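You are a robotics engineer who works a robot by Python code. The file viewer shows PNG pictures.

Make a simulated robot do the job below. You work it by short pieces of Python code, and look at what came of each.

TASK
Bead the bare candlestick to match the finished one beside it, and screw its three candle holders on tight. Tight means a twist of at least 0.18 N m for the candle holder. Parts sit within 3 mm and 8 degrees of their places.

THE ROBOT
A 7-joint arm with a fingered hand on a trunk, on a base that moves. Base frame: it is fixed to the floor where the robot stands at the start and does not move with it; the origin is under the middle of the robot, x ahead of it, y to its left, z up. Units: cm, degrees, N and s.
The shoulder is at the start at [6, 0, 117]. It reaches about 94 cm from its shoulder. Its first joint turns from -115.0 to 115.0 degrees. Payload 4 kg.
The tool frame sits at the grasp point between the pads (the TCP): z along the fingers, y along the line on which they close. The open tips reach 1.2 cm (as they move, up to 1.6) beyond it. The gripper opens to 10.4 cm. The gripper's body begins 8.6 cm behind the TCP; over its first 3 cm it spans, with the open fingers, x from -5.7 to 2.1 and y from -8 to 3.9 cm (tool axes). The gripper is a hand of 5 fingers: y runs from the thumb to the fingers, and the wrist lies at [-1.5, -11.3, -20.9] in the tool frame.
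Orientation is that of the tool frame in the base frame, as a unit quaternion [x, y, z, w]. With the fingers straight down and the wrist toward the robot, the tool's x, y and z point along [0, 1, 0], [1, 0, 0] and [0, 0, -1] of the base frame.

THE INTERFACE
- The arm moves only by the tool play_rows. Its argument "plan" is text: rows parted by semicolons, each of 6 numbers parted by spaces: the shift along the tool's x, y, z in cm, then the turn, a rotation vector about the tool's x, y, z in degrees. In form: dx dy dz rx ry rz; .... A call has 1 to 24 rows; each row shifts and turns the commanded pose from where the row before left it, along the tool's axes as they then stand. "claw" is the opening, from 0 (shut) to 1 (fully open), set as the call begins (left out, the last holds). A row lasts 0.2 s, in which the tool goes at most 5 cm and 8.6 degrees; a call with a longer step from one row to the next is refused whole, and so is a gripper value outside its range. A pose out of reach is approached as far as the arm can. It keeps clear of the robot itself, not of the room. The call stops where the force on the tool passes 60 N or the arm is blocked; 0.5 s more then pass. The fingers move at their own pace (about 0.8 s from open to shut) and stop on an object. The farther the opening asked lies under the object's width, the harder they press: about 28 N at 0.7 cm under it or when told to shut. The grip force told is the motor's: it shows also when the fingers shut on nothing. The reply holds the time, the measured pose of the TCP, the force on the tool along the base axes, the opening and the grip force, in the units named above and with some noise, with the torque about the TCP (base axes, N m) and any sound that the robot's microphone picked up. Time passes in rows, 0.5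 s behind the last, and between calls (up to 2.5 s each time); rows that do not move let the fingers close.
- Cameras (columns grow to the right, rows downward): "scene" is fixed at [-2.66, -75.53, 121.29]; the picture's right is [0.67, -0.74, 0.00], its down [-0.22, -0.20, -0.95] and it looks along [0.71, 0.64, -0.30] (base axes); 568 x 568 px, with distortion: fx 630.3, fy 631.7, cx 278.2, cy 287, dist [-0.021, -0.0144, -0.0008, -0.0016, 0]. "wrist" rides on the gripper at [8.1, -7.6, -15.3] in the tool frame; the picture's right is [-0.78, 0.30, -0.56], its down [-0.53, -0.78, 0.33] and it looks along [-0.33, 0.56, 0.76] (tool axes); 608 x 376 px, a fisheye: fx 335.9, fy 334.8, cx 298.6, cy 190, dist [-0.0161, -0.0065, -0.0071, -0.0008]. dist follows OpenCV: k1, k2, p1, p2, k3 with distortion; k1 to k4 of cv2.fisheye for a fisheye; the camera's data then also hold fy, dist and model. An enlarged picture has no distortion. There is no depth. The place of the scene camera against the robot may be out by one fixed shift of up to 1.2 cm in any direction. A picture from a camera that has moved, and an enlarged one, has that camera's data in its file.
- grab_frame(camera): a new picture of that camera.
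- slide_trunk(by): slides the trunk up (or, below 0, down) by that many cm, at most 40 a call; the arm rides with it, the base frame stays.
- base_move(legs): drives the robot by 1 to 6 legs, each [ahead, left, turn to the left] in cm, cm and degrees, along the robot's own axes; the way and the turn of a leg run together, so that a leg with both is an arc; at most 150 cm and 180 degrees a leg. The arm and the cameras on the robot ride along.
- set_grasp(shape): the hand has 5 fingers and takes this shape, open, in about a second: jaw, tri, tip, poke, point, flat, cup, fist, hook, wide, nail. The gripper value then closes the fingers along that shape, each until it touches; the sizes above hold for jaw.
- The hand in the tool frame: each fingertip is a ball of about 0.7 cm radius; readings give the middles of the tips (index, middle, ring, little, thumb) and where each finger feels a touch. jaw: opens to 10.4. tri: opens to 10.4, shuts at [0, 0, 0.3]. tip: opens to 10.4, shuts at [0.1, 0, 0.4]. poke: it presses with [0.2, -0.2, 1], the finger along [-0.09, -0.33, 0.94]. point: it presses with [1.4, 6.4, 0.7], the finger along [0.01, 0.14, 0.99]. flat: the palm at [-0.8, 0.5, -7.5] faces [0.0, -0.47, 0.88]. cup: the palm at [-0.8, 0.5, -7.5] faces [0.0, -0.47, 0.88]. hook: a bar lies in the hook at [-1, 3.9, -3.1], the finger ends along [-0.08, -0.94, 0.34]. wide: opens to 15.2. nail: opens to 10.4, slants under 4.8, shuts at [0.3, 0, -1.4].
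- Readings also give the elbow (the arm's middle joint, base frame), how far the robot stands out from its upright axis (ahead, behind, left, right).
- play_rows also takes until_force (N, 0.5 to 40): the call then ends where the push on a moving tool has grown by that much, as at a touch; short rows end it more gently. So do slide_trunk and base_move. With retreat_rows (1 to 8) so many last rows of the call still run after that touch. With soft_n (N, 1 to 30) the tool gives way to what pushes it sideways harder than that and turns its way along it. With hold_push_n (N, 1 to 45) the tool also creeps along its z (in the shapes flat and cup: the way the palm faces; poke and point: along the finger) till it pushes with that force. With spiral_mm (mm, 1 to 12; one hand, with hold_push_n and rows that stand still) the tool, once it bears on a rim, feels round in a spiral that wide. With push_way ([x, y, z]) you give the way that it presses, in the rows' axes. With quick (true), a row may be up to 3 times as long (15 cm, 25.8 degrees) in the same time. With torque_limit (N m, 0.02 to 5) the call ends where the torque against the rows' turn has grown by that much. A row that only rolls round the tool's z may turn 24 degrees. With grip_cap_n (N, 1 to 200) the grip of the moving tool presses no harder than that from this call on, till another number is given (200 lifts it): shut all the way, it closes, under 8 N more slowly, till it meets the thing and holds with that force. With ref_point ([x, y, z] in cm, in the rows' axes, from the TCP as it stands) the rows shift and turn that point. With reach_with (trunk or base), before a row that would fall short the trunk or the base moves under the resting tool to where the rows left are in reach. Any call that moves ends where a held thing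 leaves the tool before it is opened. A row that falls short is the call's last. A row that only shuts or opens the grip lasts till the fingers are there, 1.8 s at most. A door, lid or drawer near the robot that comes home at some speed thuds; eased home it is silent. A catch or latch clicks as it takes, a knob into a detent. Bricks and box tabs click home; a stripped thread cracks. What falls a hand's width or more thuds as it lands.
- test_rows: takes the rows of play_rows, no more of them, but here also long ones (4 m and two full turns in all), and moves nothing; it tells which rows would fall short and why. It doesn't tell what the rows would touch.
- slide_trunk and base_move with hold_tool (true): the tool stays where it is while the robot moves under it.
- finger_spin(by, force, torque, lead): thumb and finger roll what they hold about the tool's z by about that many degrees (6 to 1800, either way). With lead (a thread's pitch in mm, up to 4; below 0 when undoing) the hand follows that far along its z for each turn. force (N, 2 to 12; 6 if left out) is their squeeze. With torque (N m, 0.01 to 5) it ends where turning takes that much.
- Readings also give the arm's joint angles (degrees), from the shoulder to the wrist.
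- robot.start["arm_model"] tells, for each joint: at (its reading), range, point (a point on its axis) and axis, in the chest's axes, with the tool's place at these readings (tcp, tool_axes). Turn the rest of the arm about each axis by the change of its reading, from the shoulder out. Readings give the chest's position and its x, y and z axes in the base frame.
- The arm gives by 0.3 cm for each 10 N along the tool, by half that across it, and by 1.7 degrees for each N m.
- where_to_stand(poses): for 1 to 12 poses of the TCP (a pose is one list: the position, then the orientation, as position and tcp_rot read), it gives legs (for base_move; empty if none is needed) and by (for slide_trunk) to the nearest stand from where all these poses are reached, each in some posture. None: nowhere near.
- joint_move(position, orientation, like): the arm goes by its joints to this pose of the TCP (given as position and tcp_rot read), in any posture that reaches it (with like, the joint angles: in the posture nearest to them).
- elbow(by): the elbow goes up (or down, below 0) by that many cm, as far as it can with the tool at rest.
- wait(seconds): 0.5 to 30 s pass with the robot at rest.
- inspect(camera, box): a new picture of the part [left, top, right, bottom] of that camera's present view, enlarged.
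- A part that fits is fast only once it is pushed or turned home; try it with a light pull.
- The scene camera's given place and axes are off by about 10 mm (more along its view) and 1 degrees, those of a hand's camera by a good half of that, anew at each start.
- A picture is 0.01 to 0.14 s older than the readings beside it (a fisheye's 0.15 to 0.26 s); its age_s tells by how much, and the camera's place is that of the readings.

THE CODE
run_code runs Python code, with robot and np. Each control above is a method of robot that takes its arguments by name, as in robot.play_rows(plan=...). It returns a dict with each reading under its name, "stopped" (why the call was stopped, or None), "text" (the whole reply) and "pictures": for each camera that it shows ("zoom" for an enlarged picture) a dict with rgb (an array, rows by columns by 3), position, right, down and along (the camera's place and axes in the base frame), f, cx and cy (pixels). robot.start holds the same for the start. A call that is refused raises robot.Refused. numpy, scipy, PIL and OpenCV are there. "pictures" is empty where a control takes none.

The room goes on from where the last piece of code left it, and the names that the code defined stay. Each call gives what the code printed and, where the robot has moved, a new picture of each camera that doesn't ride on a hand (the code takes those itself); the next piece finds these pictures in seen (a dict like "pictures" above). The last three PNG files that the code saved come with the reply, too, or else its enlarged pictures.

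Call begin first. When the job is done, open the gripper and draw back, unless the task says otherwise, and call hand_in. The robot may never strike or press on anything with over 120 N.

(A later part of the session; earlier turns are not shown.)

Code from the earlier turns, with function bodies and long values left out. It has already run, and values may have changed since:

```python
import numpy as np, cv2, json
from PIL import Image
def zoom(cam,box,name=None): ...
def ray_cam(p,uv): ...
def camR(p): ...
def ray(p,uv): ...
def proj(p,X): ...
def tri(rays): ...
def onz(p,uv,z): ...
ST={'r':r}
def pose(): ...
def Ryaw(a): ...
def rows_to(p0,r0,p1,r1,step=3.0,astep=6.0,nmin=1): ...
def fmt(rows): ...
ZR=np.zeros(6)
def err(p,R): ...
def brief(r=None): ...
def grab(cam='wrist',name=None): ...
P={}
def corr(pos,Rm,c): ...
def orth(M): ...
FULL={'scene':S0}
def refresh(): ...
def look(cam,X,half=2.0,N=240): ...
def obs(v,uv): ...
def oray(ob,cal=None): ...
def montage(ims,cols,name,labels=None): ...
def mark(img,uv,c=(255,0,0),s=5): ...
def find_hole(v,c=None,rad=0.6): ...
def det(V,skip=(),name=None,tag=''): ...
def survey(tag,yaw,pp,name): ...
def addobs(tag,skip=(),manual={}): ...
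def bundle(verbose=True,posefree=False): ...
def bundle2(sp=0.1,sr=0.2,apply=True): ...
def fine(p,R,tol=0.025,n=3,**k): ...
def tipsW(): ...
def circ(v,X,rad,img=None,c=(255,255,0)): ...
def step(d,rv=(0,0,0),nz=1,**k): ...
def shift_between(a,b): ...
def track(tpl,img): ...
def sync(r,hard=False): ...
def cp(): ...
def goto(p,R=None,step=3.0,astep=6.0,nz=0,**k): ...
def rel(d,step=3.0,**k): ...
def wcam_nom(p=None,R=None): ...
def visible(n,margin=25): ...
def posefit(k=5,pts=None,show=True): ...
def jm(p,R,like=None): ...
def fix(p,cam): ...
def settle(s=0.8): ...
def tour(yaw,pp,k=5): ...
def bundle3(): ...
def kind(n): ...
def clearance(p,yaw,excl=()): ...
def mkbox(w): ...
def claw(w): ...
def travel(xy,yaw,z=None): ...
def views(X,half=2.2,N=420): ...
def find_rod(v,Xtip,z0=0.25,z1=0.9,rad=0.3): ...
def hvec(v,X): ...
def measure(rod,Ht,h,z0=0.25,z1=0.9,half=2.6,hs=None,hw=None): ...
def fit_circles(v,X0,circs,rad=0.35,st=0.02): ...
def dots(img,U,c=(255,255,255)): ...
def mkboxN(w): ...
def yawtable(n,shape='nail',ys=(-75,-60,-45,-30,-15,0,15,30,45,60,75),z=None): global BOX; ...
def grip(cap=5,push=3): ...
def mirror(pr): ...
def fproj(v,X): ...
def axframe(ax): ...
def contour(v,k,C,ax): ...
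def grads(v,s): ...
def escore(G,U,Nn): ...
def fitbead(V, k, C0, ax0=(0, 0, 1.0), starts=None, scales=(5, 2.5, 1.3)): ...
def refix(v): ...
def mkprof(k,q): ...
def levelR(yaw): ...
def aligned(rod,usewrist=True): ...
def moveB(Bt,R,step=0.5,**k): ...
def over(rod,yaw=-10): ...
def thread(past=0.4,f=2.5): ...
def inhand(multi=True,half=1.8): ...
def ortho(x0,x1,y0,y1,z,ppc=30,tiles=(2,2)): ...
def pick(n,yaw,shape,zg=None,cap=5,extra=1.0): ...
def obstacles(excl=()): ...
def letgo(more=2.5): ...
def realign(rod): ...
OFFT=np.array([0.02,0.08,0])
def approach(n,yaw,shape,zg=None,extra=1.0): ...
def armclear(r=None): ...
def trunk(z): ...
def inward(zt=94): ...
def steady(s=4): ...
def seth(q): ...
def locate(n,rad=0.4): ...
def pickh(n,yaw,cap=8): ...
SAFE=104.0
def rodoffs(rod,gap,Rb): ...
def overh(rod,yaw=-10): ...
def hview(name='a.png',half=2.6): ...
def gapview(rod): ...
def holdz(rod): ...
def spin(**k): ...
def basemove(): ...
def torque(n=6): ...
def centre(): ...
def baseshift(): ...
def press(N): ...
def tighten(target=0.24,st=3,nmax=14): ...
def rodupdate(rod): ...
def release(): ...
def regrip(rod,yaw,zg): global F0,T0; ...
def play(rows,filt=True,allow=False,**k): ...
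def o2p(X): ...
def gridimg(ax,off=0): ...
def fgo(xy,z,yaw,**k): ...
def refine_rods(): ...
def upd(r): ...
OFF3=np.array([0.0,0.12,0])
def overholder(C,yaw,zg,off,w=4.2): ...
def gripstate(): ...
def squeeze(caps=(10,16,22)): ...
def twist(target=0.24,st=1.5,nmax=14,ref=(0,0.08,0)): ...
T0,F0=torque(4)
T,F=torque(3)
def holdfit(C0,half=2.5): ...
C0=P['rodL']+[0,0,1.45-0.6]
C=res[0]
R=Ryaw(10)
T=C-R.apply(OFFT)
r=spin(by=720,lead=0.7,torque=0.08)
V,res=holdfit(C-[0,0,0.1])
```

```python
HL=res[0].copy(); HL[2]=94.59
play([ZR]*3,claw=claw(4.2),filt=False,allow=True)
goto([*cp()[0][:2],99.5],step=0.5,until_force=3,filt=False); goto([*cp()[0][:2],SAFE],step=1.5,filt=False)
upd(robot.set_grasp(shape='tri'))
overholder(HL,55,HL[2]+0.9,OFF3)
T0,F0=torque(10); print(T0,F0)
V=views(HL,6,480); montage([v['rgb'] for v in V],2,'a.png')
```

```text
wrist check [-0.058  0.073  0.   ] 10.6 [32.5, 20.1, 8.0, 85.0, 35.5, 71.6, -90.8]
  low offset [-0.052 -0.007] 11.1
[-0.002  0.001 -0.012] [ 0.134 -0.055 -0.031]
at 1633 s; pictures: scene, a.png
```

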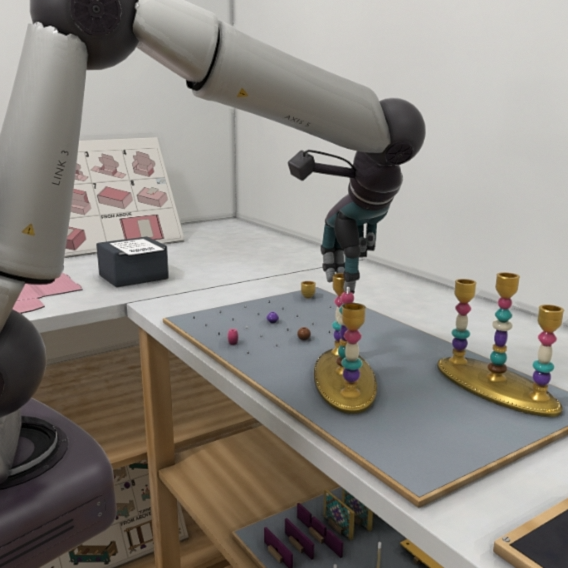

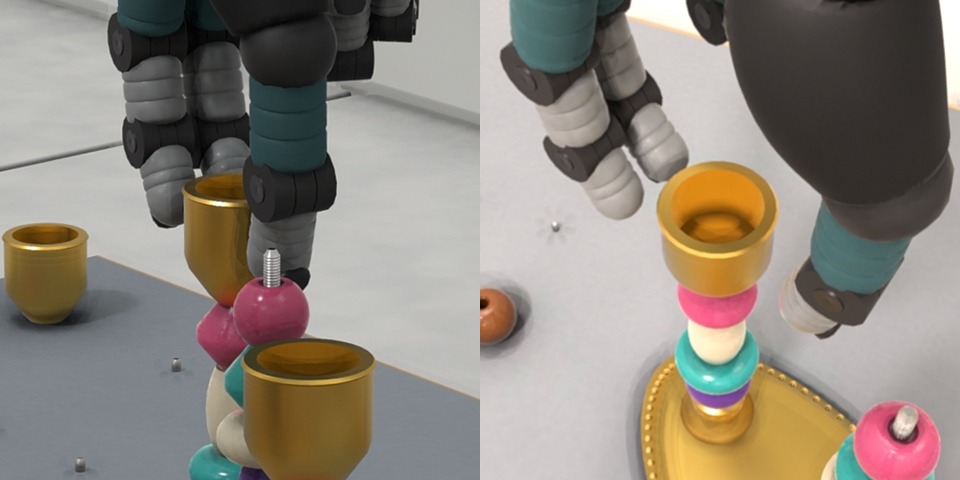

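```python
def curyaw():
    y=cp()[1].apply([0,1,0]); return np.degrees(np.arctan2(y[1],y[0]))
def wind(target=0.245,ymin=-80,maxdeg=200,ref=(0,0.1,0),big=4.0):
    tot=0; f0=np.array(ST['r']['fingertips']); log=[]; tz=0; why='range'
    while tot<maxdeg and curyaw()>ymin:
        st=big if tz<0.15 else (2.5 if tz<0.2 else 1.5)
        play([np.r_[0,0,0,0,0,st]],filt=False,ref_point=list(ref)); tot+=st; T,F=torque(3); r=ST['r']; tz=(T-T0)[2]; f=np.array(r['fingertips']); dx=(f-f0)[[0,1,4],0]; dF=F-F0
        print('%.1f yaw %.0f Tz %.3f'%(tot,curyaw(),tz),'F',np.round(dF,1),'grip',r['finger_force'],'dx',np.round(dx,2)); log.append((tot,tz))
        if tz>=target:
            T,F=torque(6); tz=(T-T0)[2]; print('   confirm %.3f'%tz)
            if tz>=target-0.015: why='target'; break
        if np.abs(dx).max()>0.45 or np.linalg.norm(dF[:2])>4: why='guard'; break
        d=np.zeros(3)
        if np.linalg.norm(dF[:2])>1.0: d[:2]=np.clip(0.02*dF[:2],-0.05,0.05)
        if dF[2]<-1.5: d[2]=-0.03
        if d.any(): rel(d,filt=False)
    return why,log,tz
def unwind(tz,ref=(0,0.1,0)):
    back=max(0,tz)/0.035
    play([np.r_[0,0,0,0,0,-back/2]]*2,filt=False,ref_point=list(ref)); return gripstate()
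play([ZR]*9,claw=0.0,grip_cap_n=4,filt=False); T,F=gripstate()
if np.linalg.norm(F[:2])>1.0: rel(np.r_[np.clip(0.025*F[:2],-0.08,0.08),0],filt=False)
squeeze((10,16,20))
why,logL,tz=wind(maxdeg=40); print(why)
```

```text
T [ 0.012 -0.008  0.009] F [0.313 0.588 0.181] grip 3.4 tips [0.92, 1.79, 0.36] [-0.87, 1.78, 0.33] [-0.04, -1.87, 0.28] touch [[0.63, 1.42, 0.43], [-0.55, 1.37, 0.42], None, None, [-0.09, -1.3, 0.29]]
  T [ 0.035 -0.041  0.049] F [0.959 0.212 0.358] grip 7.2 tips [0.92, 1.79, 0.36] [-0.87, 1.78, 0.33] [0.15, -1.87, 0.21] touch [[0.72, 1.44, 0.44], [-0.54, 1.44, 0.37], None, None, [-0.05, -1.34, 0.34]]
  T [ 0.025 -0.024  0.022] F [ 0.013  0.275 -0.079] grip 10.9 tips [0.93, 1.72, 0.47] [-0.87, 1.78, 0.33] [0.15, -1.87, 0.21] touch [[0.56, 1.31, 0.42], [-0.66, 1.5, 0.43], None, None, [-0.04, -1.32, 0.27]]
  T [ 0.015  0.009 -0.001] F [-0.097  0.868  0.081] grip 14.1 tips [0.93, 1.72, 0.47] [-0.87, 1.78, 0.33] [0.15, -1.87, 0.21] touch [[0.59, 1.34, 0.4], [-0.57, 1.39, 0.31], None, None, [0.01, -1.3, 0.23]]
4.0 yaw 51 Tz 0.069 F [-2.4  1.4 -0.1] grip 20.0 dx [ 0.08  0.   -0.16]
8.0 yaw 47 Tz 0.092 F [ 2.  -0.2  0.2] grip 20.3 dx [ 0.08  0.09 -0.16]
12.0 yaw 43 Tz 0.125 F [ 2.7 -0.3  0.2] grip 20.0 dx [-0.1   0.09 -0.02]
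16.0 yaw 39 Tz 0.125 F [-3.2 -1.  -0.1] grip 19.6 dx [-0.13 -0.12 -0.06]
20.0 yaw 35 Tz 0.089 F [-2.   1.7  0.1] grip 19.5 dx [-0.11 -0.12 -0.16]
24.0 yaw 31 Tz 0.045 F [-0.6  1.1 -0.1] grip 13.8 dx [-0.08  0.07 -0.22]
28.0 yaw 27 Tz 0.125 F [ 1.3 -1.5 -0.1] grip 19.7 dx [-0.08  0.09 -0.13]
32.0 yaw 23 Tz 0.112 F [ 2.1 -0.8  0.1] grip 20.0 dx [-0.08 -0.14  0.01]
36.0 yaw 19 Tz 0.119 F [ 1.6 -0.1  0.1] grip 19.8 dx [-0.04 -0.14 -0.15]
40.0 yaw 15 Tz 0.062 F [-0.2  0.8 -0.1] grip 20.3 dx [-0.04  0.19 -0.1 ]
range
at 1674 s; pictures: scene
```

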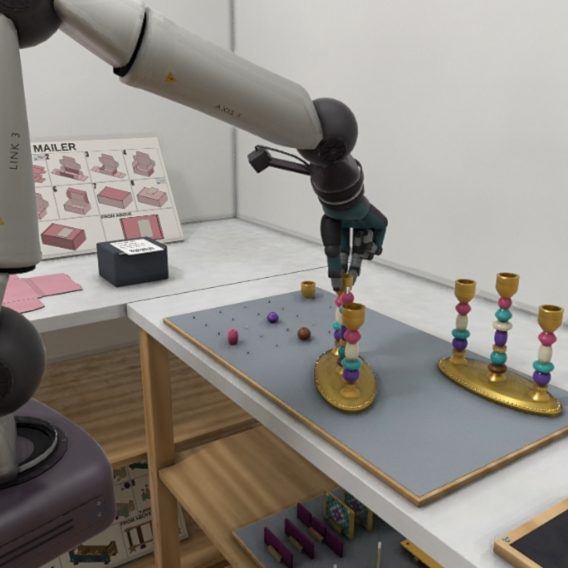

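```python
why,l2,tz=wind(maxdeg=60); print(why)
V=views(HL-[0,0,3],7,480); montage([v['rgb'] for v in V],2,'a.png')
```

```text
4.0 yaw 11 Tz 0.129 F [-1.7  2.1  0. ] grip 20.3 dx [-0.09 -0.26 -0.02]
8.0 yaw 7 Tz 0.112 F [-0.9  1.5  0. ] grip 20.0 dx [-0.09 -0.26 -0.02]
12.0 yaw 3 Tz 0.142 F [ 0.8 -0.3 -0.1] grip 20.2 dx [-0.09 -0.12 -0.01]
16.0 yaw -1 Tz 0.142 F [ 1.7 -1.8  0.1] grip 19.9 dx [-0.09 -0.12 -0.08]
20.0 yaw -5 Tz 0.179 F [ 1.  -1.4 -0.2] grip 20.4 dx [ 0.01 -0.24  0.02]
22.5 yaw -8 Tz 0.122 F [ 0.9 -1.7 -0.1] grip 20.5 dx [ 0.1  -0.24  0.02]
26.5 yaw -12 Tz 0.145 F [-0.8  1.2  0.1] grip 19.8 dx [ 0.1  -0.17  0.01]
30.5 yaw -16 Tz 0.152 F [ 1.1 -0.9  0.1] grip 19.6 dx [-0.02 -0.17  0.05]
33.0 yaw -18 Tz 0.122 F [-0.6  0.5 -0. ] grip 20.4 dx [-0.09 -0.17  0.04]
37.0 yaw -22 Tz 0.165 F [1.6 1.8 0.1] grip 19.6 dx [-0.09 -0.17  0.06]
39.5 yaw -24 Tz 0.145 F [-0.3  0.5 -0.1] grip 19.7 dx [-0.09 -0.28 -0.07]
43.5 yaw -28 Tz 0.165 F [ 1.2 -1.4  0.1] grip 21.0 dx [ 0.06 -0.07 -0.08]
46.0 yaw -31 Tz 0.149 F [-1.   0.3 -0. ] grip 20.0 dx [ 0.06 -0.17 -0.02]
50.0 yaw -35 Tz 0.155 F [-0.9  0.7  0.1] grip 19.9 dx [ 0.06 -0.17 -0.02]
52.5 yaw -37 Tz 0.175 F [-0.9  0.8 -0. ] grip 20.2 dx [ 0.06 -0.17 -0.02]
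55.0 yaw -40 Tz 0.149 F [ 2.1 -1.7 -0.6] grip 19.8 dx [ 0.06 -0.14  0.05]
59.0 yaw -44 Tz 0.169 F [ 0.6 -0.9  0.1] grip 19.8 dx [-0.04 -0.14  0.03]
61.5 yaw -46 Tz 0.199 F [-0.8 -0.3  0.2] grip 20.4 dx [-0.01 -0.16  0.03]
range
at 1721 s; pictures: scene, a.png
```

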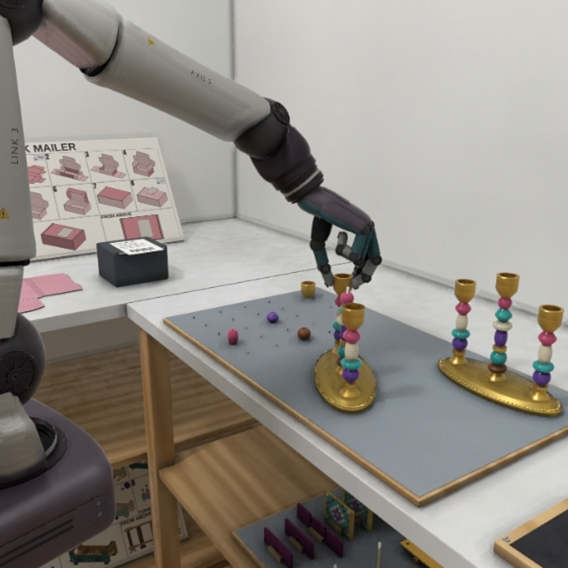

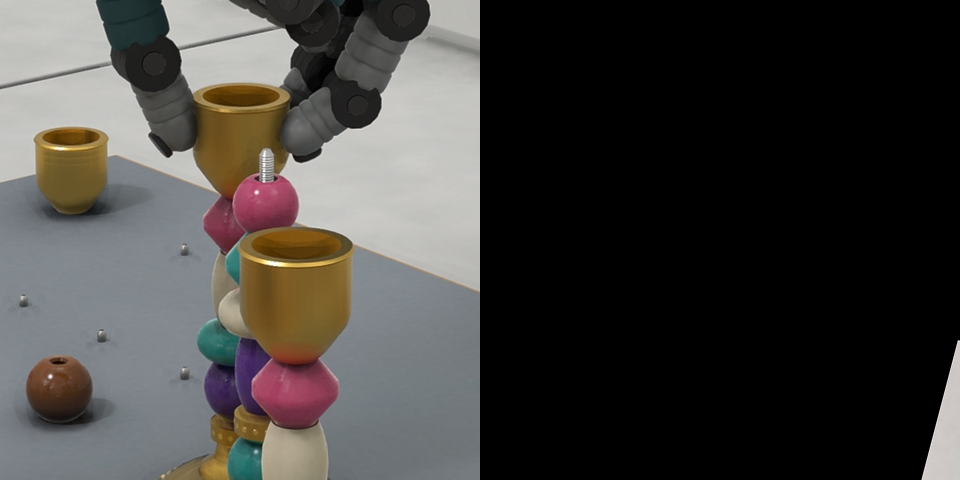

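```python
print(ST['r']['joint angles'],ST['r']['elbow'])
why,l3,tz=wind(maxdeg=25,big=2.5); print(why,ST['r']['joint angles'])
settle(); V=views(HL-[0,0,3],7,480); montage([v['rgb'] for v in V],2,'a.png')
```

```text
[-4.1, 8.5, -9.4, 103.9, -33.6, 43.4, 61.2] [24.18, -15.33, 129.84]
2.5 yaw -49 Tz 0.169 F [ 0.5 -1.4 -0.2] grip 20.8 dx [0. 0. 0.]
5.0 yaw -51 Tz 0.185 F [ 1.4 -1.1 -0.1] grip 19.9 dx [0.   0.11 0.  ]
7.5 yaw -54 Tz 0.162 F [-0.4  0.7 -0.2] grip 19.9 dx [ 0.   -0.05 -0.01]
10.0 yaw -56 Tz 0.159 F [-0.6  0.7  0.1] grip 19.8 dx [-0.03  0.06 -0.09]
12.5 yaw -59 Tz 0.179 F [-1.3  0.3 -0. ] grip 20.2 dx [-0.06  0.05  0.05]
15.0 yaw -62 Tz 0.165 F [-1.1  0.3  0.1] grip 19.7 dx [-0.06  0.05  0.05]
17.5 yaw -64 Tz 0.199 F [ 1.7 -1.8 -0. ] grip 20.1 dx [-0.06  0.05  0.05]
20.0 yaw -66 Tz 0.185 F [-1.2  0.3 -0.1] grip 20.1 dx [-0.06  0.05  0.05]
22.5 yaw -69 Tz 0.149 F [-1.   0.4 -0.1] grip 20.2 dx [-0.06  0.05  0.05]
25.0 yaw -71 Tz 0.162 F [-1.1  0.5 -0.2] grip 19.8 dx [-0.01 -0.03  0.09]
range [-9.8, 14.5, -11.5, 96.8, -37.1, 60.7, 86.6]
at 1746 s; pictures: scene, a.png
```

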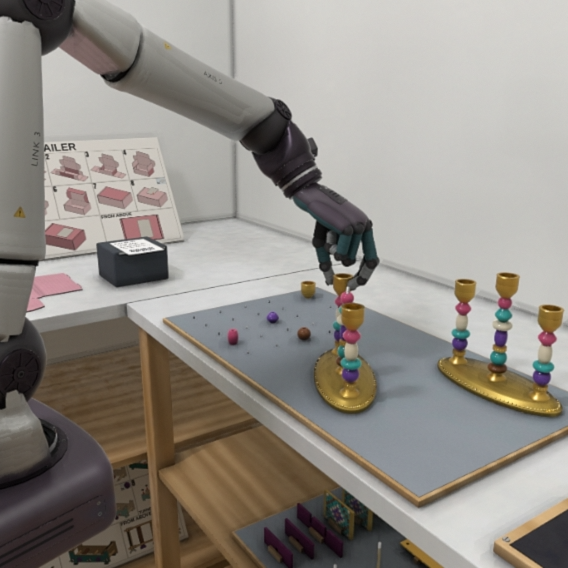

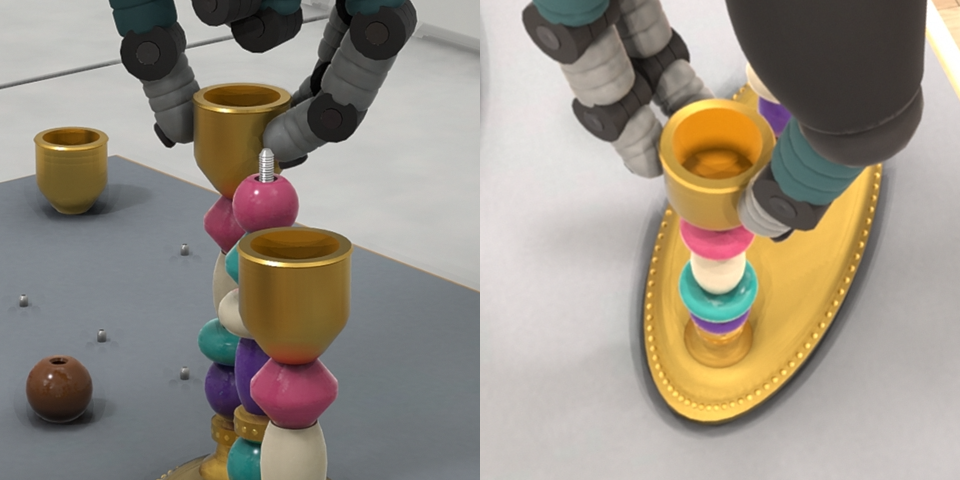

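```python
def letgo(w=4.2,up=4.0):
    play([ZR]*4,claw=0.0,grip_cap_n=10,filt=False,allow=True)
    play([ZR]*4,claw=0.0,grip_cap_n=4,filt=False,allow=True)
    play([ZR]*5,claw=claw(w),filt=False,allow=True); gripstate()
    rel([0,0,up],step=0.5,until_force=3,filt=False)
def takehold(caps=(10,16,22)):
    play([ZR]*9,claw=0.0,grip_cap_n=4,filt=False); T,F=gripstate()
    if np.linalg.norm(F[:2])>1.0: rel(np.r_[np.clip(0.025*F[:2],-0.08,0.08),0],filt=False)
    squeeze(caps)
unwind(0.16); letgo()
overholder(HL,35,HL[2]+0.9,OFF3)
T0,F0=torque(10); print(T0,F0)
takehold()
why,l4,tz=wind(maxdeg=50,big=2.5); print(why)
```

```text
T [ 0.012 -0.008  0.062] F [0.326 1.205 0.248] grip 14.6 tips [0.82, 1.71, 0.32] [-0.99, 1.7, 0.29] [0.19, -1.82, 0.33] touch [[0.67, 1.34, 0.31], [-0.77, 1.26, 0.33], None, None, [0.09, -1.39, 0.32]]
  T [ 0.019 -0.014  0.015] F [-0.214  0.245  0.334] grip 0.0 tips [0.9, 2.76, 0.48] [-0.7, 2.71, 0.36] [-0.01, -3.0, 0.28] touch None
  wrist check [-0.017 -0.078  0.   ] 10.2 [17.5, 14.0, -9.5, 93.2, 40.4, 59.9, -78.3]
  low offset [-0.028 -0.014] 10.4
[-0.009 -0.004 -0.004] [ 0.079 -0.101  0.013]
  T [ 0.012 -0.023  0.041] F [0.774 0.488 0.01 ] grip 2.7 tips [0.98, 1.79, 0.39] [-0.89, 1.91, 0.48] [0.03, -1.83, 0.26] touch [[0.66, 1.28, 0.45], [-0.78, 1.37, 0.45], None, None, [0.1, -1.25, 0.27]]
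  T [-0.001 -0.009  0.037] F [1.058 0.334 0.06 ] grip 6.6 tips [0.98, 1.79, 0.39] [-0.89, 1.79, 0.36] [-0.02, -1.83, 0.3] touch [[0.64, 1.25, 0.45], [-0.72, 1.4, 0.42], None, None, [0.01, -1.29, 0.29]]
  T [0.006 0.007 0.041] F [ 0.948  0.221 -0.036] grip 11.1 tips [0.95, 1.68, 0.41] [-0.89, 1.79, 0.36] [-0.02, -1.83, 0.3] touch [[0.67, 1.38, 0.4], [-0.71, 1.47, 0.41], None, None, [0.09, -1.35, 0.31]]
  T [ 0.026 -0.006  0.014] F [0.441 0.454 0.067] grip 15.4 tips [0.95, 1.68, 0.41] [-0.9, 1.59, 0.34] [-0.02, -1.83, 0.3] touch [[0.58, 1.34, 0.37], [-0.78, 1.41, 0.4], None, None, [-0.02, -1.34, 0.32]]
2.5 yaw 32 Tz 0.054 F [-0.3  1.1 -0.3] grip 21.8 dx [-0.14 -0.11 -0.1 ]
5.0 yaw 30 Tz 0.127 F [-1.2  2.1  0. ] grip 21.5 dx [-0.14 -0.11 -0.1 ]
7.5 yaw 28 Tz 0.134 F [ 1.1  0.  -0. ] grip 22.3 dx [-0.06 -0.11 -0.14]
10.0 yaw 25 Tz 0.127 F [-0.4  0.8  0.1] grip 21.9 dx [-0.06 -0.11 -0.14]
12.5 yaw 23 Tz 0.154 F [ 0.5  0.4 -0.2] grip 21.6 dx [-0.06 -0.11 -0.14]
15.0 yaw 20 Tz 0.161 F [1.3 0.  0.1] grip 22.0 dx [-0.06 -0.08 -0.14]
17.5 yaw 18 Tz 0.184 F [-1.3  1.4  0.1] grip 22.0 dx [-0.06 -0.04  0.11]
20.0 yaw 15 Tz 0.111 F [0.7 0.  0.1] grip 21.9 dx [-0.06  0.14 -0.08]
22.5 yaw 13 Tz 0.154 F [ 1.  -0.5 -0.2] grip 22.2 dx [-0.06  0.14  0.06]
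25.0 yaw 10 Tz 0.174 F [ 0.1 -0.9 -0. ] grip 21.6 dx [-0.06  0.14  0.08]
27.5 yaw 8 Tz 0.167 F [ 0.9 -0.5  0.2] grip 21.7 dx [-0.1   0.14  0.17]
30.0 yaw 5 Tz 0.171 F [ 0.3 -1.6 -0.1] grip 22.0 dx [0.1  0.11 0.05]
32.5 yaw 3 Tz 0.161 F [-0.6  0.2  0.1] grip 22.2 dx [0.1  0.11 0.05]
35.0 yaw 0 Tz 0.177 F [ 0.6 -1.   0.2] grip 21.6 dx [0.1  0.11 0.1 ]
37.5 yaw -2 Tz 0.211 F [ 0.7 -0.8 -0. ] grip 21.8 dx [ 0.1  -0.08  0.1 ]
39.0 yaw -4 Tz 0.201 F [-0.8  1.2 -0.2] grip 21.4 dx [-0.17 -0.08  0.1 ]
40.5 yaw -5 Tz 0.134 F [-0.8  1.4  0. ] grip 21.9 dx [-0.03  0.    0.1 ]
43.0 yaw -8 Tz 0.077 F [ 1.  -2.2  0.1] grip 21.8 dx [-0.03  0.12  0.  ]
45.5 yaw -10 Tz 0.217 F [ 1.3 -1.7  0.2] grip 21.2 dx [-0.22  0.12  0.  ]
47.0 yaw -12 Tz 0.181 F [ 2.2 -0.4 -0. ] grip 21.8 dx [-0.29 -0.12  1.67]
guard
at 1838 s; pictures: scene, 2931_zoom.png, 2935_zoom.png
```

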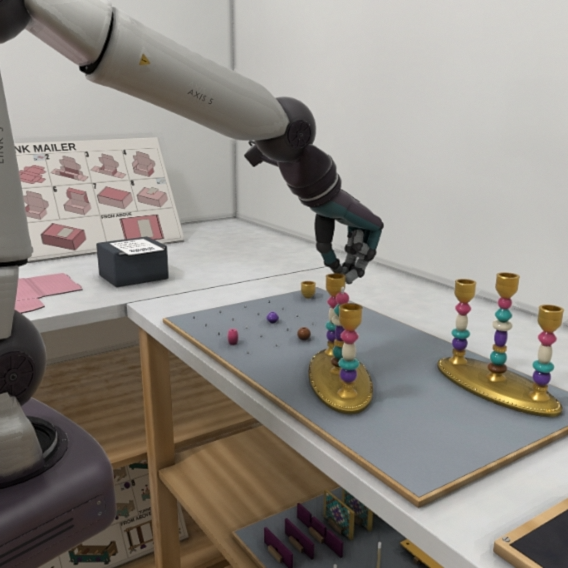

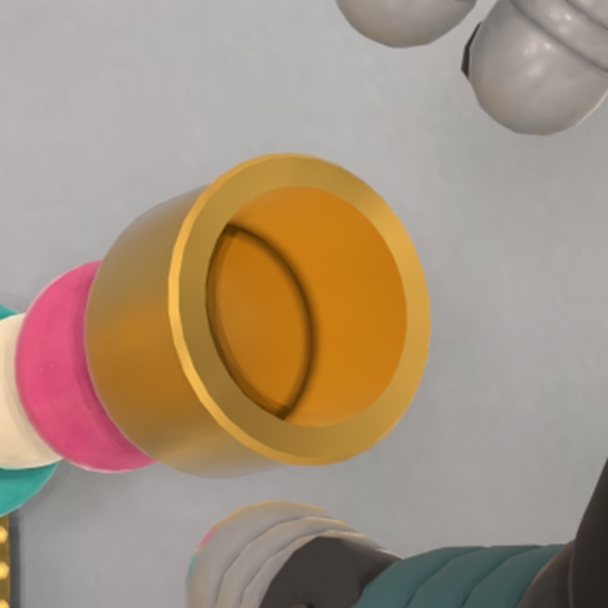

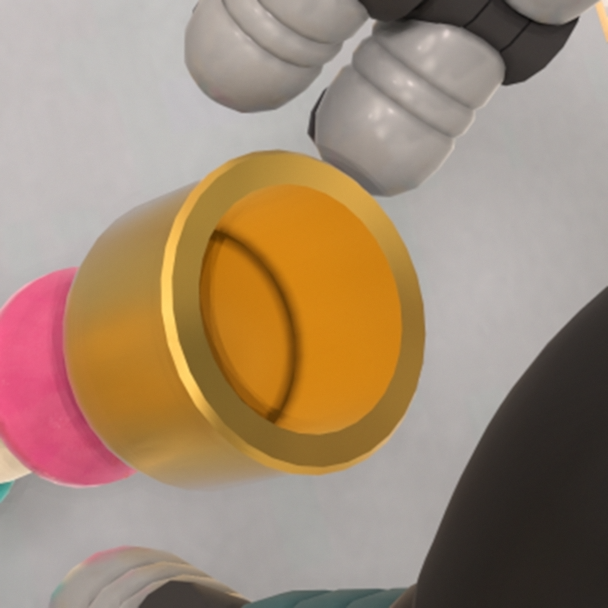

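```python
settle(); print(ST['r']['text']); gripstate()
V=views(HL,5,560); montage([v['rgb'] for v in V],2,'a.png'); Image.fromarray(FULL['wrist']['rgb']).save('b.png')
```

```text
clock: 1839.0
position: [65.74, -25.97, 95.9]
tcp_rot: [0.778, 0.629, 0.003, 0.002]
force: [7.7, 0.0, 4.5]
mean force: [7.8, 2.14, 2.83]
wrist_torque: [0.04, -0.01, -0.01]
width: 0.55
finger_force: 21.8
shape: tri
fingertips: [[0.76, 0.81, 0.31], [-0.94, 0.27, 0.13], [-2.53, -0.37, -6.53], [-3.68, -0.48, -6.98], [1.61, 0.62, -0.54]]
touch: [-, [-0.64, -0.12, 0.41], -, -, -]
joint angles: [-1.3, 6.3, -17.3, 106.1, 7.6, 30.5, -8.3]
elbow: [23.13, -15.7, 129.69]
trunk travel left (down, up): [-52.9, 46.1]
robot x, y, heading: [13.05, -16.03, 0.3]
stands out: [57.2, 27.6, 27.6, 27.6]
chest position: [13.25, -15.92, 95.16]
chest axes: [[1.0, 0.0006, -0.0016], [-0.0006, 1.0, -0.0006], [0.0016, 0.0006, 1.0]]
  T [0.042 0.004 0.004] F [ 6.268 -0.072  3.367] grip 22.1 tips [0.68, 0.79, 0.28] [-0.92, -0.16, 0.04] [1.6, 0.75, -0.41] touch [None, [-0.37, -0.4, 0.52], None, None, None]
at 1841 s; pictures: scene, a.png, b.png
```

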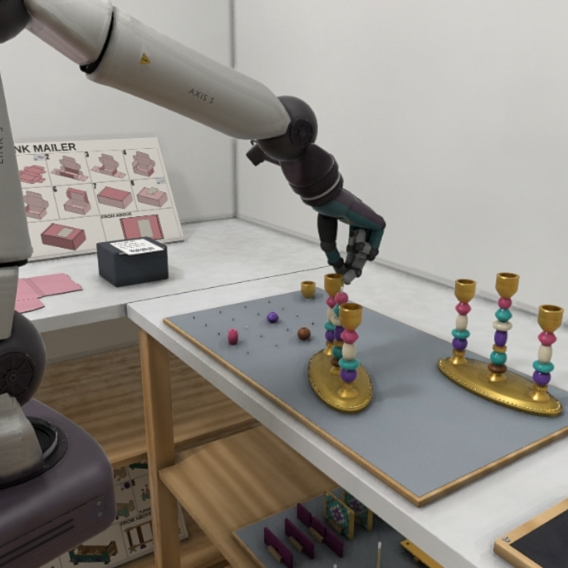

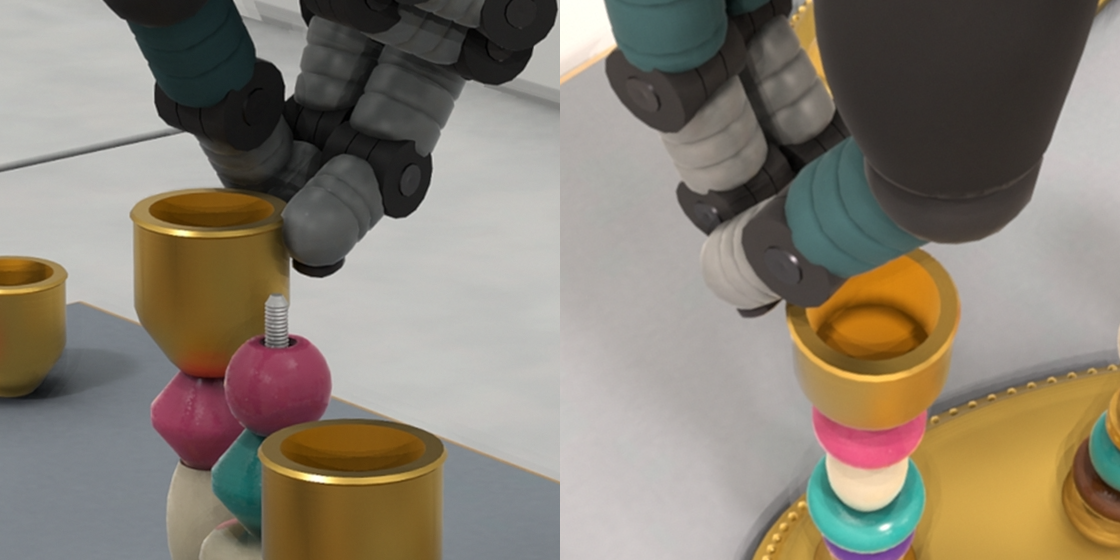

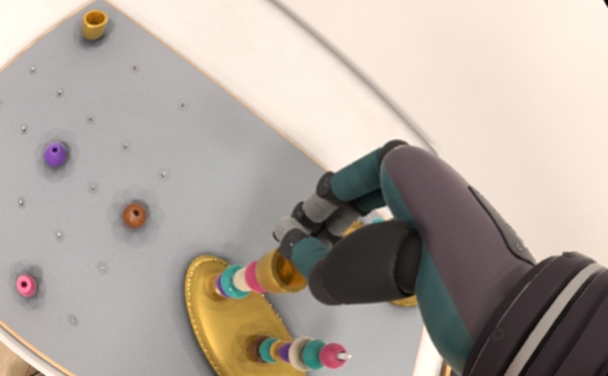

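```python
for i in range(14):
    rel([0.1,0,0.02],filt=False,allow=True); T,F=torque(2); dF=F-F0; print(i,np.round(dF,1),ST['r']['fingertips'][1],ST['r'].get('touch'))
    if np.linalg.norm(dF)<1.0: break
settle(); V=views(HL-[1.5,0,3],8,560); montage([v['rgb'] for v in V],2,'a.png')
```

```text
0 [ 5.4 -1.3  2.9] [-0.92, -0.16, 0.04] [None, [-0.45, -0.51, 0.45], None, None, None]
1 [ 4.5 -1.5  2.6] [-0.89, -0.27, -0.16] [None, [-0.44, -0.58, 0.24], None, None, None]
2 [ 3.4 -1.9  1.2] [-0.82, -0.25, -0.01] [None, [-0.47, -0.74, 0.28], None, None, None]
3 [ 2.7 -3.1  0.8] [-0.87, -0.45, -0.06] [None, [-0.44, -0.75, 0.46], None, None, None]
EXTRA {'stopped in row 1': 'the held thing left the tool; the commanded pose is now the measured one'}
STOP/RESYNC: stopped in row 1: the held thing left the tool; the commanded pose is now the measured one 0.19
4 [ 2.  -0.9  0.4] [-0.86, -0.37, -0.15] [None, [-0.54, -0.8, 0.32], None, None, None]
5 [ 1.8 -1.7  0.1] [-0.98, -0.9, -0.26] [None, [-0.46, -1.21, -0.25], None, None, None]
6 [ 0.8 -2.7 -0.8] [-0.98, -0.9, -0.26] [None, [-0.61, -1.29, -0.17], None, None, None]
7 [ 0.2 -1.9 -1. ] [-0.93, -1.06, -0.3] [None, [-0.61, -1.27, -0.37], None, None, None]
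8 [ 0.6 -1.8  0.2] [-0.97, -0.99, -0.4] [None, [-0.62, -1.44, -0.27], None, None, None]
9 [-0.4 -1.  -0. ] [-1.11, -1.03, -0.4] [None, [-0.53, -1.39, -0.19], None, None, None]
10 [-0.2 -0.8  0. ] [-1.11, -1.03, -0.4] [None, [-0.47, -1.33, -0.2], None, None, None]
at 1859 s; pictures: scene, a.png
```

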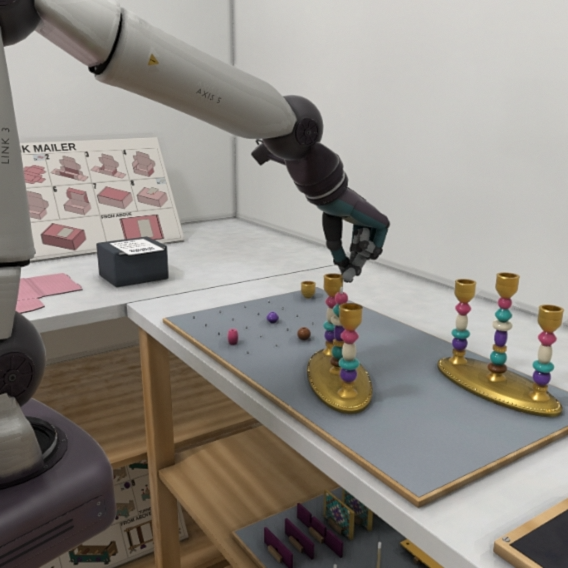

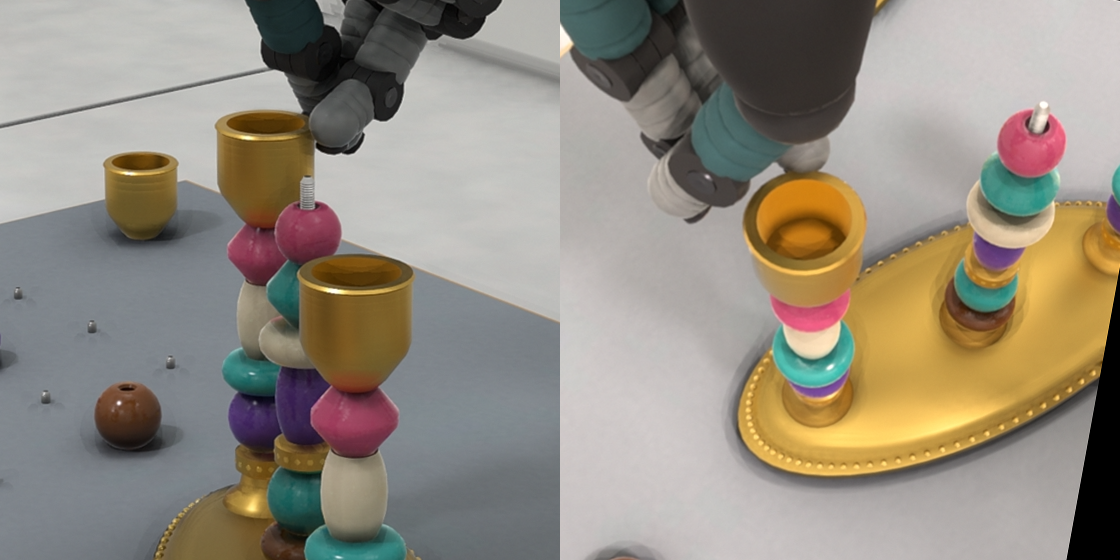

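```python
rel([0.6,-0.2,0.3],step=0.15,filt=False,allow=True); T,F=torque(2); print(F-F0,ST['r'].get('touch'))
rel([0.3,0,3],step=0.4,until_force=3,filt=False,allow=True); T,F=torque(2); print(F-F0,ST['r'].get('touch'),cp()[0])
goto([*cp()[0][:2],SAFE],step=1.5,filt=False); play([ZR]*5,claw=claw(4.2),filt=False)
goto([60,-36,SAFE],Ryaw(0),filt=False); jm([60,-36,SAFE],Ryaw(0)); settle()
V=views(np.array([59.5,-30,94.5]),8,640); montage([v['rgb'] for v in V],2,'a.png')
for v in V: print({k:v[k] for k in('position','f','cx')})
```

```text
[-0.049 -0.194  0.047] None
[ 0.021  0.041 -0.243] None [ 67.54 -26.22  99.15]
{'position': array([ -4.129, -76.153, 121.025]), 'f': np.float64(3318.418720419203), 'cx': 319.5}
{'position': array([ 51.968, -27.177, 120.029]), 'f': np.float64(1070.662395104815), 'cx': 319.5}
at 1871 s; pictures: scene, a.png
```

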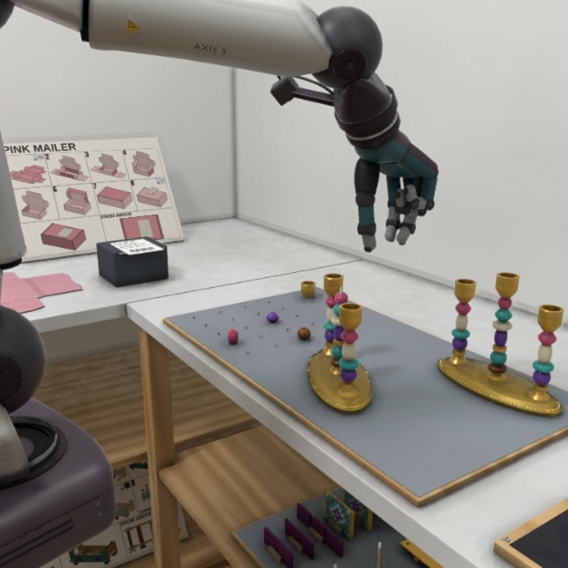

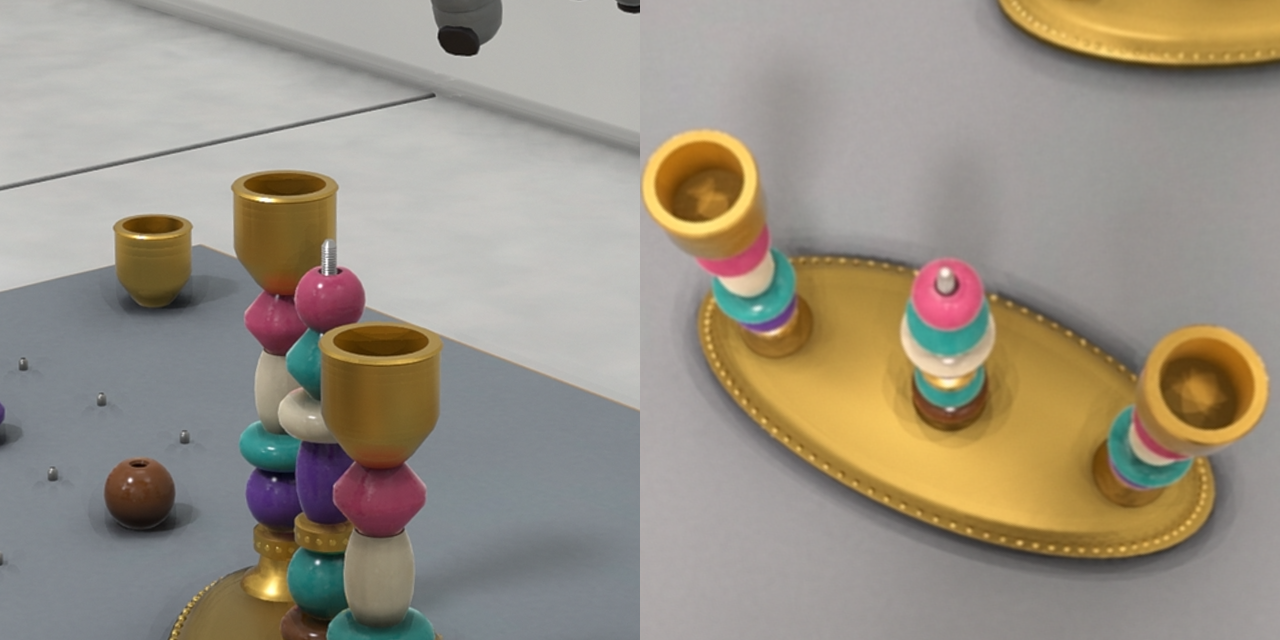

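```python
w=V[1]
GL=onz(w,np.array([62.,182]),96.05); GR=onz(w,np.array([562.,385]),96.05); GM=onz(w,np.array([306.,272]),96.4); print(GL,GM,GR)
def topfit(top):
    v=look('wrist',top,2,320); uv,sc,U=fit_circles(v,top,[(1.11,0),(1.40,0)],0.4); return onz(v,uv,top[2]),sc,dots(v['rgb'],U,(255,0,0))
def survey(GL,GR):
    out=[];ims=[]
    for G in (GL,GR):
        X,sc,im=topfit(G); V,res=holdfit(X-[0,0,1.45]); print('top',X,round(sc,1),'fit',res[0],'tilt',np.degrees(res[1][:2]),round(res[2],2)); out.append(res[0]); ims+=res[3]
    d=out[0]-out[1]; print('centre',(out[0]+out[1])/2,'spacing',np.linalg.norm(d[:2]),'angle',np.degrees(np.arctan2(d[1],d[0])))
    return out[0],out[1],ims
HL,HR,ims=survey(GL,GR); montage(ims,4,'a.png')
```

```text
[ 64.558 -25.166  96.05 ] [ 60.145 -29.903  96.4  ] [ 55.6   -34.505  96.05 ]
top [ 64.619 -25.116  96.05 ] 12.0 fit [ 64.658 -25.109  94.508] tilt [-0.041 -0.064] 4.02
top [ 55.603 -34.645  96.05 ] 11.0 fit [ 55.589 -34.611  94.653] tilt [ 0.112 -0.144] 3.72
centre [ 60.124 -29.86   94.58 ] spacing 13.13500308977509 angle 46.33620314474437
at 1871 s; pictures: a.png
```

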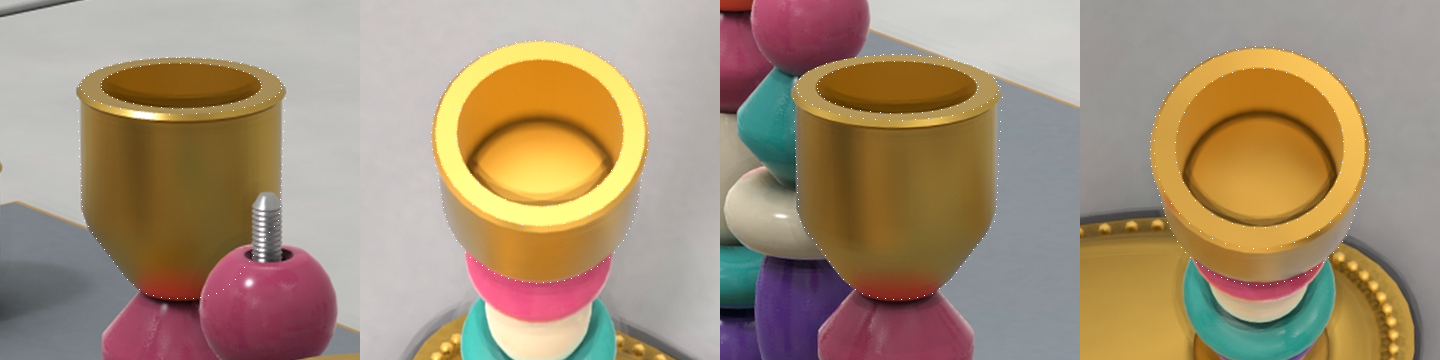

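```python
HL[2]=94.58; HR[2]=94.6
overholder(HL,40,HL[2]+0.85,OFF3)
T0,F0=torque(10); print(T0,F0)
play([ZR]*9,claw=claw(1.5),grip_cap_n=4,filt=False); T,F=gripstate(); print('width',ST['r']['width'])
if np.linalg.norm(F[:2])>1.0: rel(np.r_[np.clip(0.025*F[:2],-0.08,0.08),0],filt=False)
for c_ in (10,18,28):
    play([ZR]*5,grip_cap_n=c_,claw=claw(1.5),filt=False); T,F=gripstate(); print('width',ST['r']['width'])
    if np.linalg.norm(F[:2])>1.0: rel(np.r_[np.clip(0.025*F[:2],-0.08,0.08),0],filt=False)
settle(); V=views(HL+[0,0,0.5],3.5,480); montage([v['rgb'] for v in V],2,'a.png')
```

```text
wrist check [ 0.043 -0.046  0.   ] 10.4 [12.5, 13.7, -15.2, 94.0, 42.4, 63.3, -83.3]
  low offset [-0.07   0.029] 11.0
[0.013 0.001 0.009] [ 0.048 -0.083  0.002]
  T [-0.006  0.006  0.024] F [ 0.422  0.67  -0.145] grip 4.3 tips [0.81, 1.83, 0.36] [-0.77, 1.9, 0.41] [0.02, -1.9, 0.28] touch [[0.66, 1.39, 0.4], [-0.7, 1.32, 0.46], None, None, [0.06, -1.13, 0.36]]
width 2.36
  T [-0.016 -0.008  0.041] F [-0.501  0.306 -0.102] grip 9.7 tips [0.82, 1.83, 0.39] [-0.87, 1.84, 0.38] [0.02, -1.84, 0.34] touch [[0.68, 1.38, 0.39], [-0.65, 1.35, 0.34], None, None, [0.11, -1.18, 0.34]]
width 2.21
  T [-0.013 -0.001 -0.046] F [-0.265  0.116 -0.005] grip 18.1 tips [0.91, 1.66, 0.4] [-0.87, 1.84, 0.38] [-0.02, -1.65, 0.24] touch [[0.65, 1.32, 0.44], [-0.67, 1.4, 0.38], None, None, [-0.02, -1.26, 0.22]]
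width 2.03
  T [ 0.    -0.031  0.024] F [ 0.242  0.726 -0.152] grip 17.0 tips [0.84, 1.72, 0.42] [-0.82, 1.81, 0.42] [-0.02, -1.72, 0.3] touch [[0.65, 1.29, 0.43], [-0.63, 1.34, 0.43], None, None, [0.03, -1.24, 0.33]]
width 1.94
at 1900 s; pictures: scene, a.png
```

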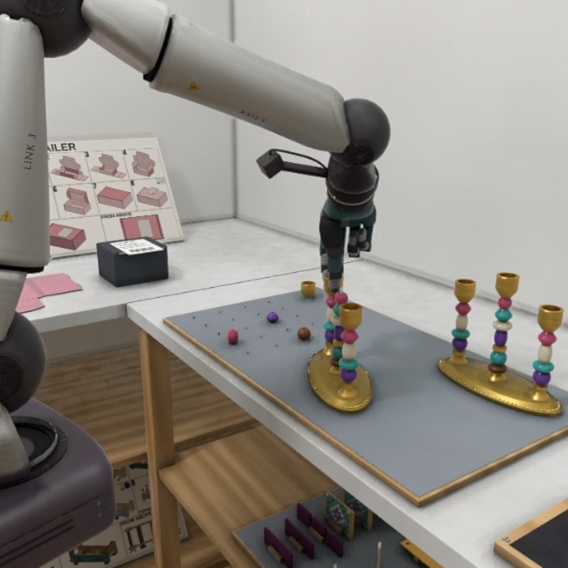

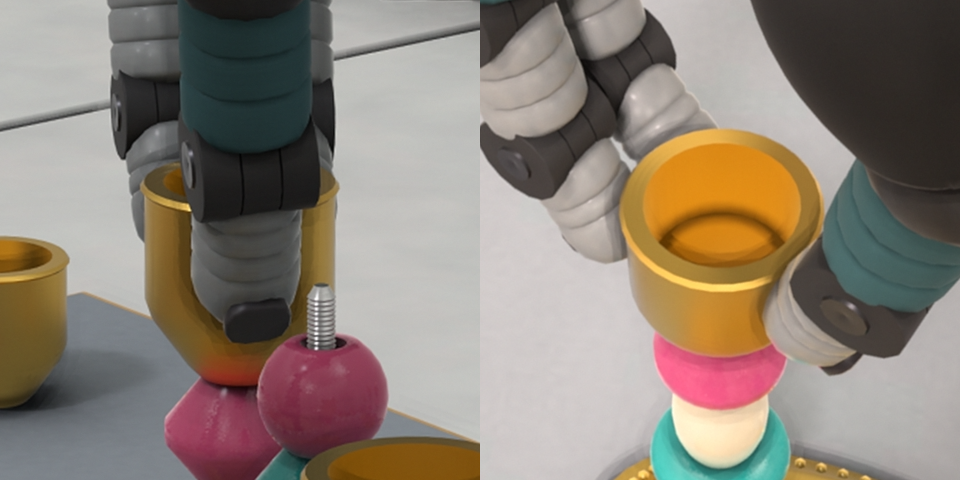

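```python
play([ZR]*6,grip_cap_n=28,claw=claw(0.9),filt=False); T,F=gripstate(); print('width',ST['r']['width'])
if np.linalg.norm(F[:2])>1.0: rel(np.r_[np.clip(0.025*F[:2],-0.08,0.08),0],filt=False)
def smooth(deg=30,st=1.5,lim=0.22,ref=(0,0.1,0)):
    y0=curyaw(); n=int(round(deg/st)); f0=np.array(ST['r']['fingertips'])
    r=play([np.r_[0,0,0,0,0,st]]*n,filt=False,allow=True,ref_point=list(ref),torque_limit=lim)
    ts=[(r['wrist_torque']-T0)[2]]; print('stop:',r['stopped'],'turned %.1f'%(y0-curyaw()),'F',r['force']-F0,'grip',r['finger_force'],'dx',(np.array(r['fingertips'])-f0)[[0,1,4],0])
    for i in range(3):
        r=upd(robot.wait(seconds=0.5)); ts.append((r['wrist_torque']-T0)[2])
    print('  Tz',np.round(ts,3),'mean %.3f'%np.mean(ts),'F',r['mean force']-F0,'grip',r['finger_force'],'dx',(np.array(r['fingertips'])-f0)[[0,1,4],0])
    return np.mean(ts)
tz=smooth(18,1.5,0.22); unwind(tz)
```

```text
T [-0.003 -0.024  0.014] F [0.152 0.426 0.198] grip 28.5 tips [0.95, 1.75, 0.4] [-0.89, 1.71, 0.34] [-0.02, -1.72, 0.3] touch [[0.79, 1.24, 0.39], [-0.75, 1.3, 0.45], None, None, [0.03, -1.23, 0.27]]
width 1.8
EXTRA {'stopped in row 9': 'the torque grew by the amount asked; the commanded pose is now the measured one'}
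STOP/RESYNC: stopped in row 9: the torque grew by the amount asked; the commanded pose is now the measured one 0.2
stop: stopped in row 9: the torque grew by the amount asked; the commanded pose is now the measured one turned 11.2 F [-1.148  0.883 -0.002] grip 27.7 dx [-0.03 -0.09 -0.25]
  Tz [0.261 0.271 0.291 0.051] mean 0.218 F [2.692 4.533 0.198] grip 27.7 dx [-0.38 -0.07  1.49]
STOP/RESYNC: None 0.76
  T [-0.02  -0.034 -0.022] F [3.172 8.323 1.891] grip 1.8 tips [0.79, 0.89, 0.29] [-0.79, 1.68, 0.58] [0.74, -0.38, 0.04] touch [None, [-0.82, 1.27, 0.6], None, None, [0.24, -0.41, -0.03]]
at 1910 s; pictures: scene
```

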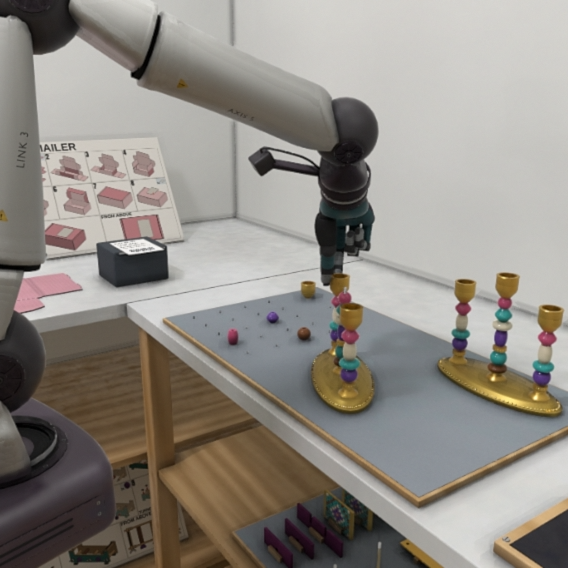

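```python
settle(); r=ST['r']; print(r['text']); print(cp()[0],curyaw())
V=views(HL+[0.5,-0.5,0],5,560); montage([v['rgb'] for v in V],2,'a.png')
```

```text
clock: 1910.6
position: [64.73, -24.73, 95.61]
tcp_rot: [0.464, 0.886, 0.001, 0.001]
force: [2.5, 8.1, 0.8]
mean force: [3.05, 8.02, 1.91]
wrist_torque: [0.0, -0.06, -0.01]
width: 1.04
finger_force: 4.2
shape: tri
fingertips: [[0.83, 1.05, 0.44], [-0.91, 1.81, 0.58], [-2.42, -0.73, -5.98], [-3.55, -0.61, -6.57], [0.6, -0.75, 0.05]]
touch: [-, [-0.91, 1.28, 0.53], -, -, [0.02, -0.81, 0.32]]
joint angles: [11.8, 13.3, -14.8, 98.3, 43.5, 56.6, -81.1]
elbow: [26.82, -17.38, 129.19]
trunk travel left (down, up): [-53.2, 45.8]
robot x, y, heading: [13.05, -16.03, 0.3]
stands out: [56.9, 27.6, 27.6, 27.6]
chest position: [13.28, -15.8, 95.08]
chest axes: [[1.0, 0.0008, -0.0014], [-0.0008, 1.0, -0.0012], [0.0014, 0.0012, 1.0]]
[ 64.75 -24.51  95.83] 34.461527396754605
at 1911 s; pictures: scene, a.png
```

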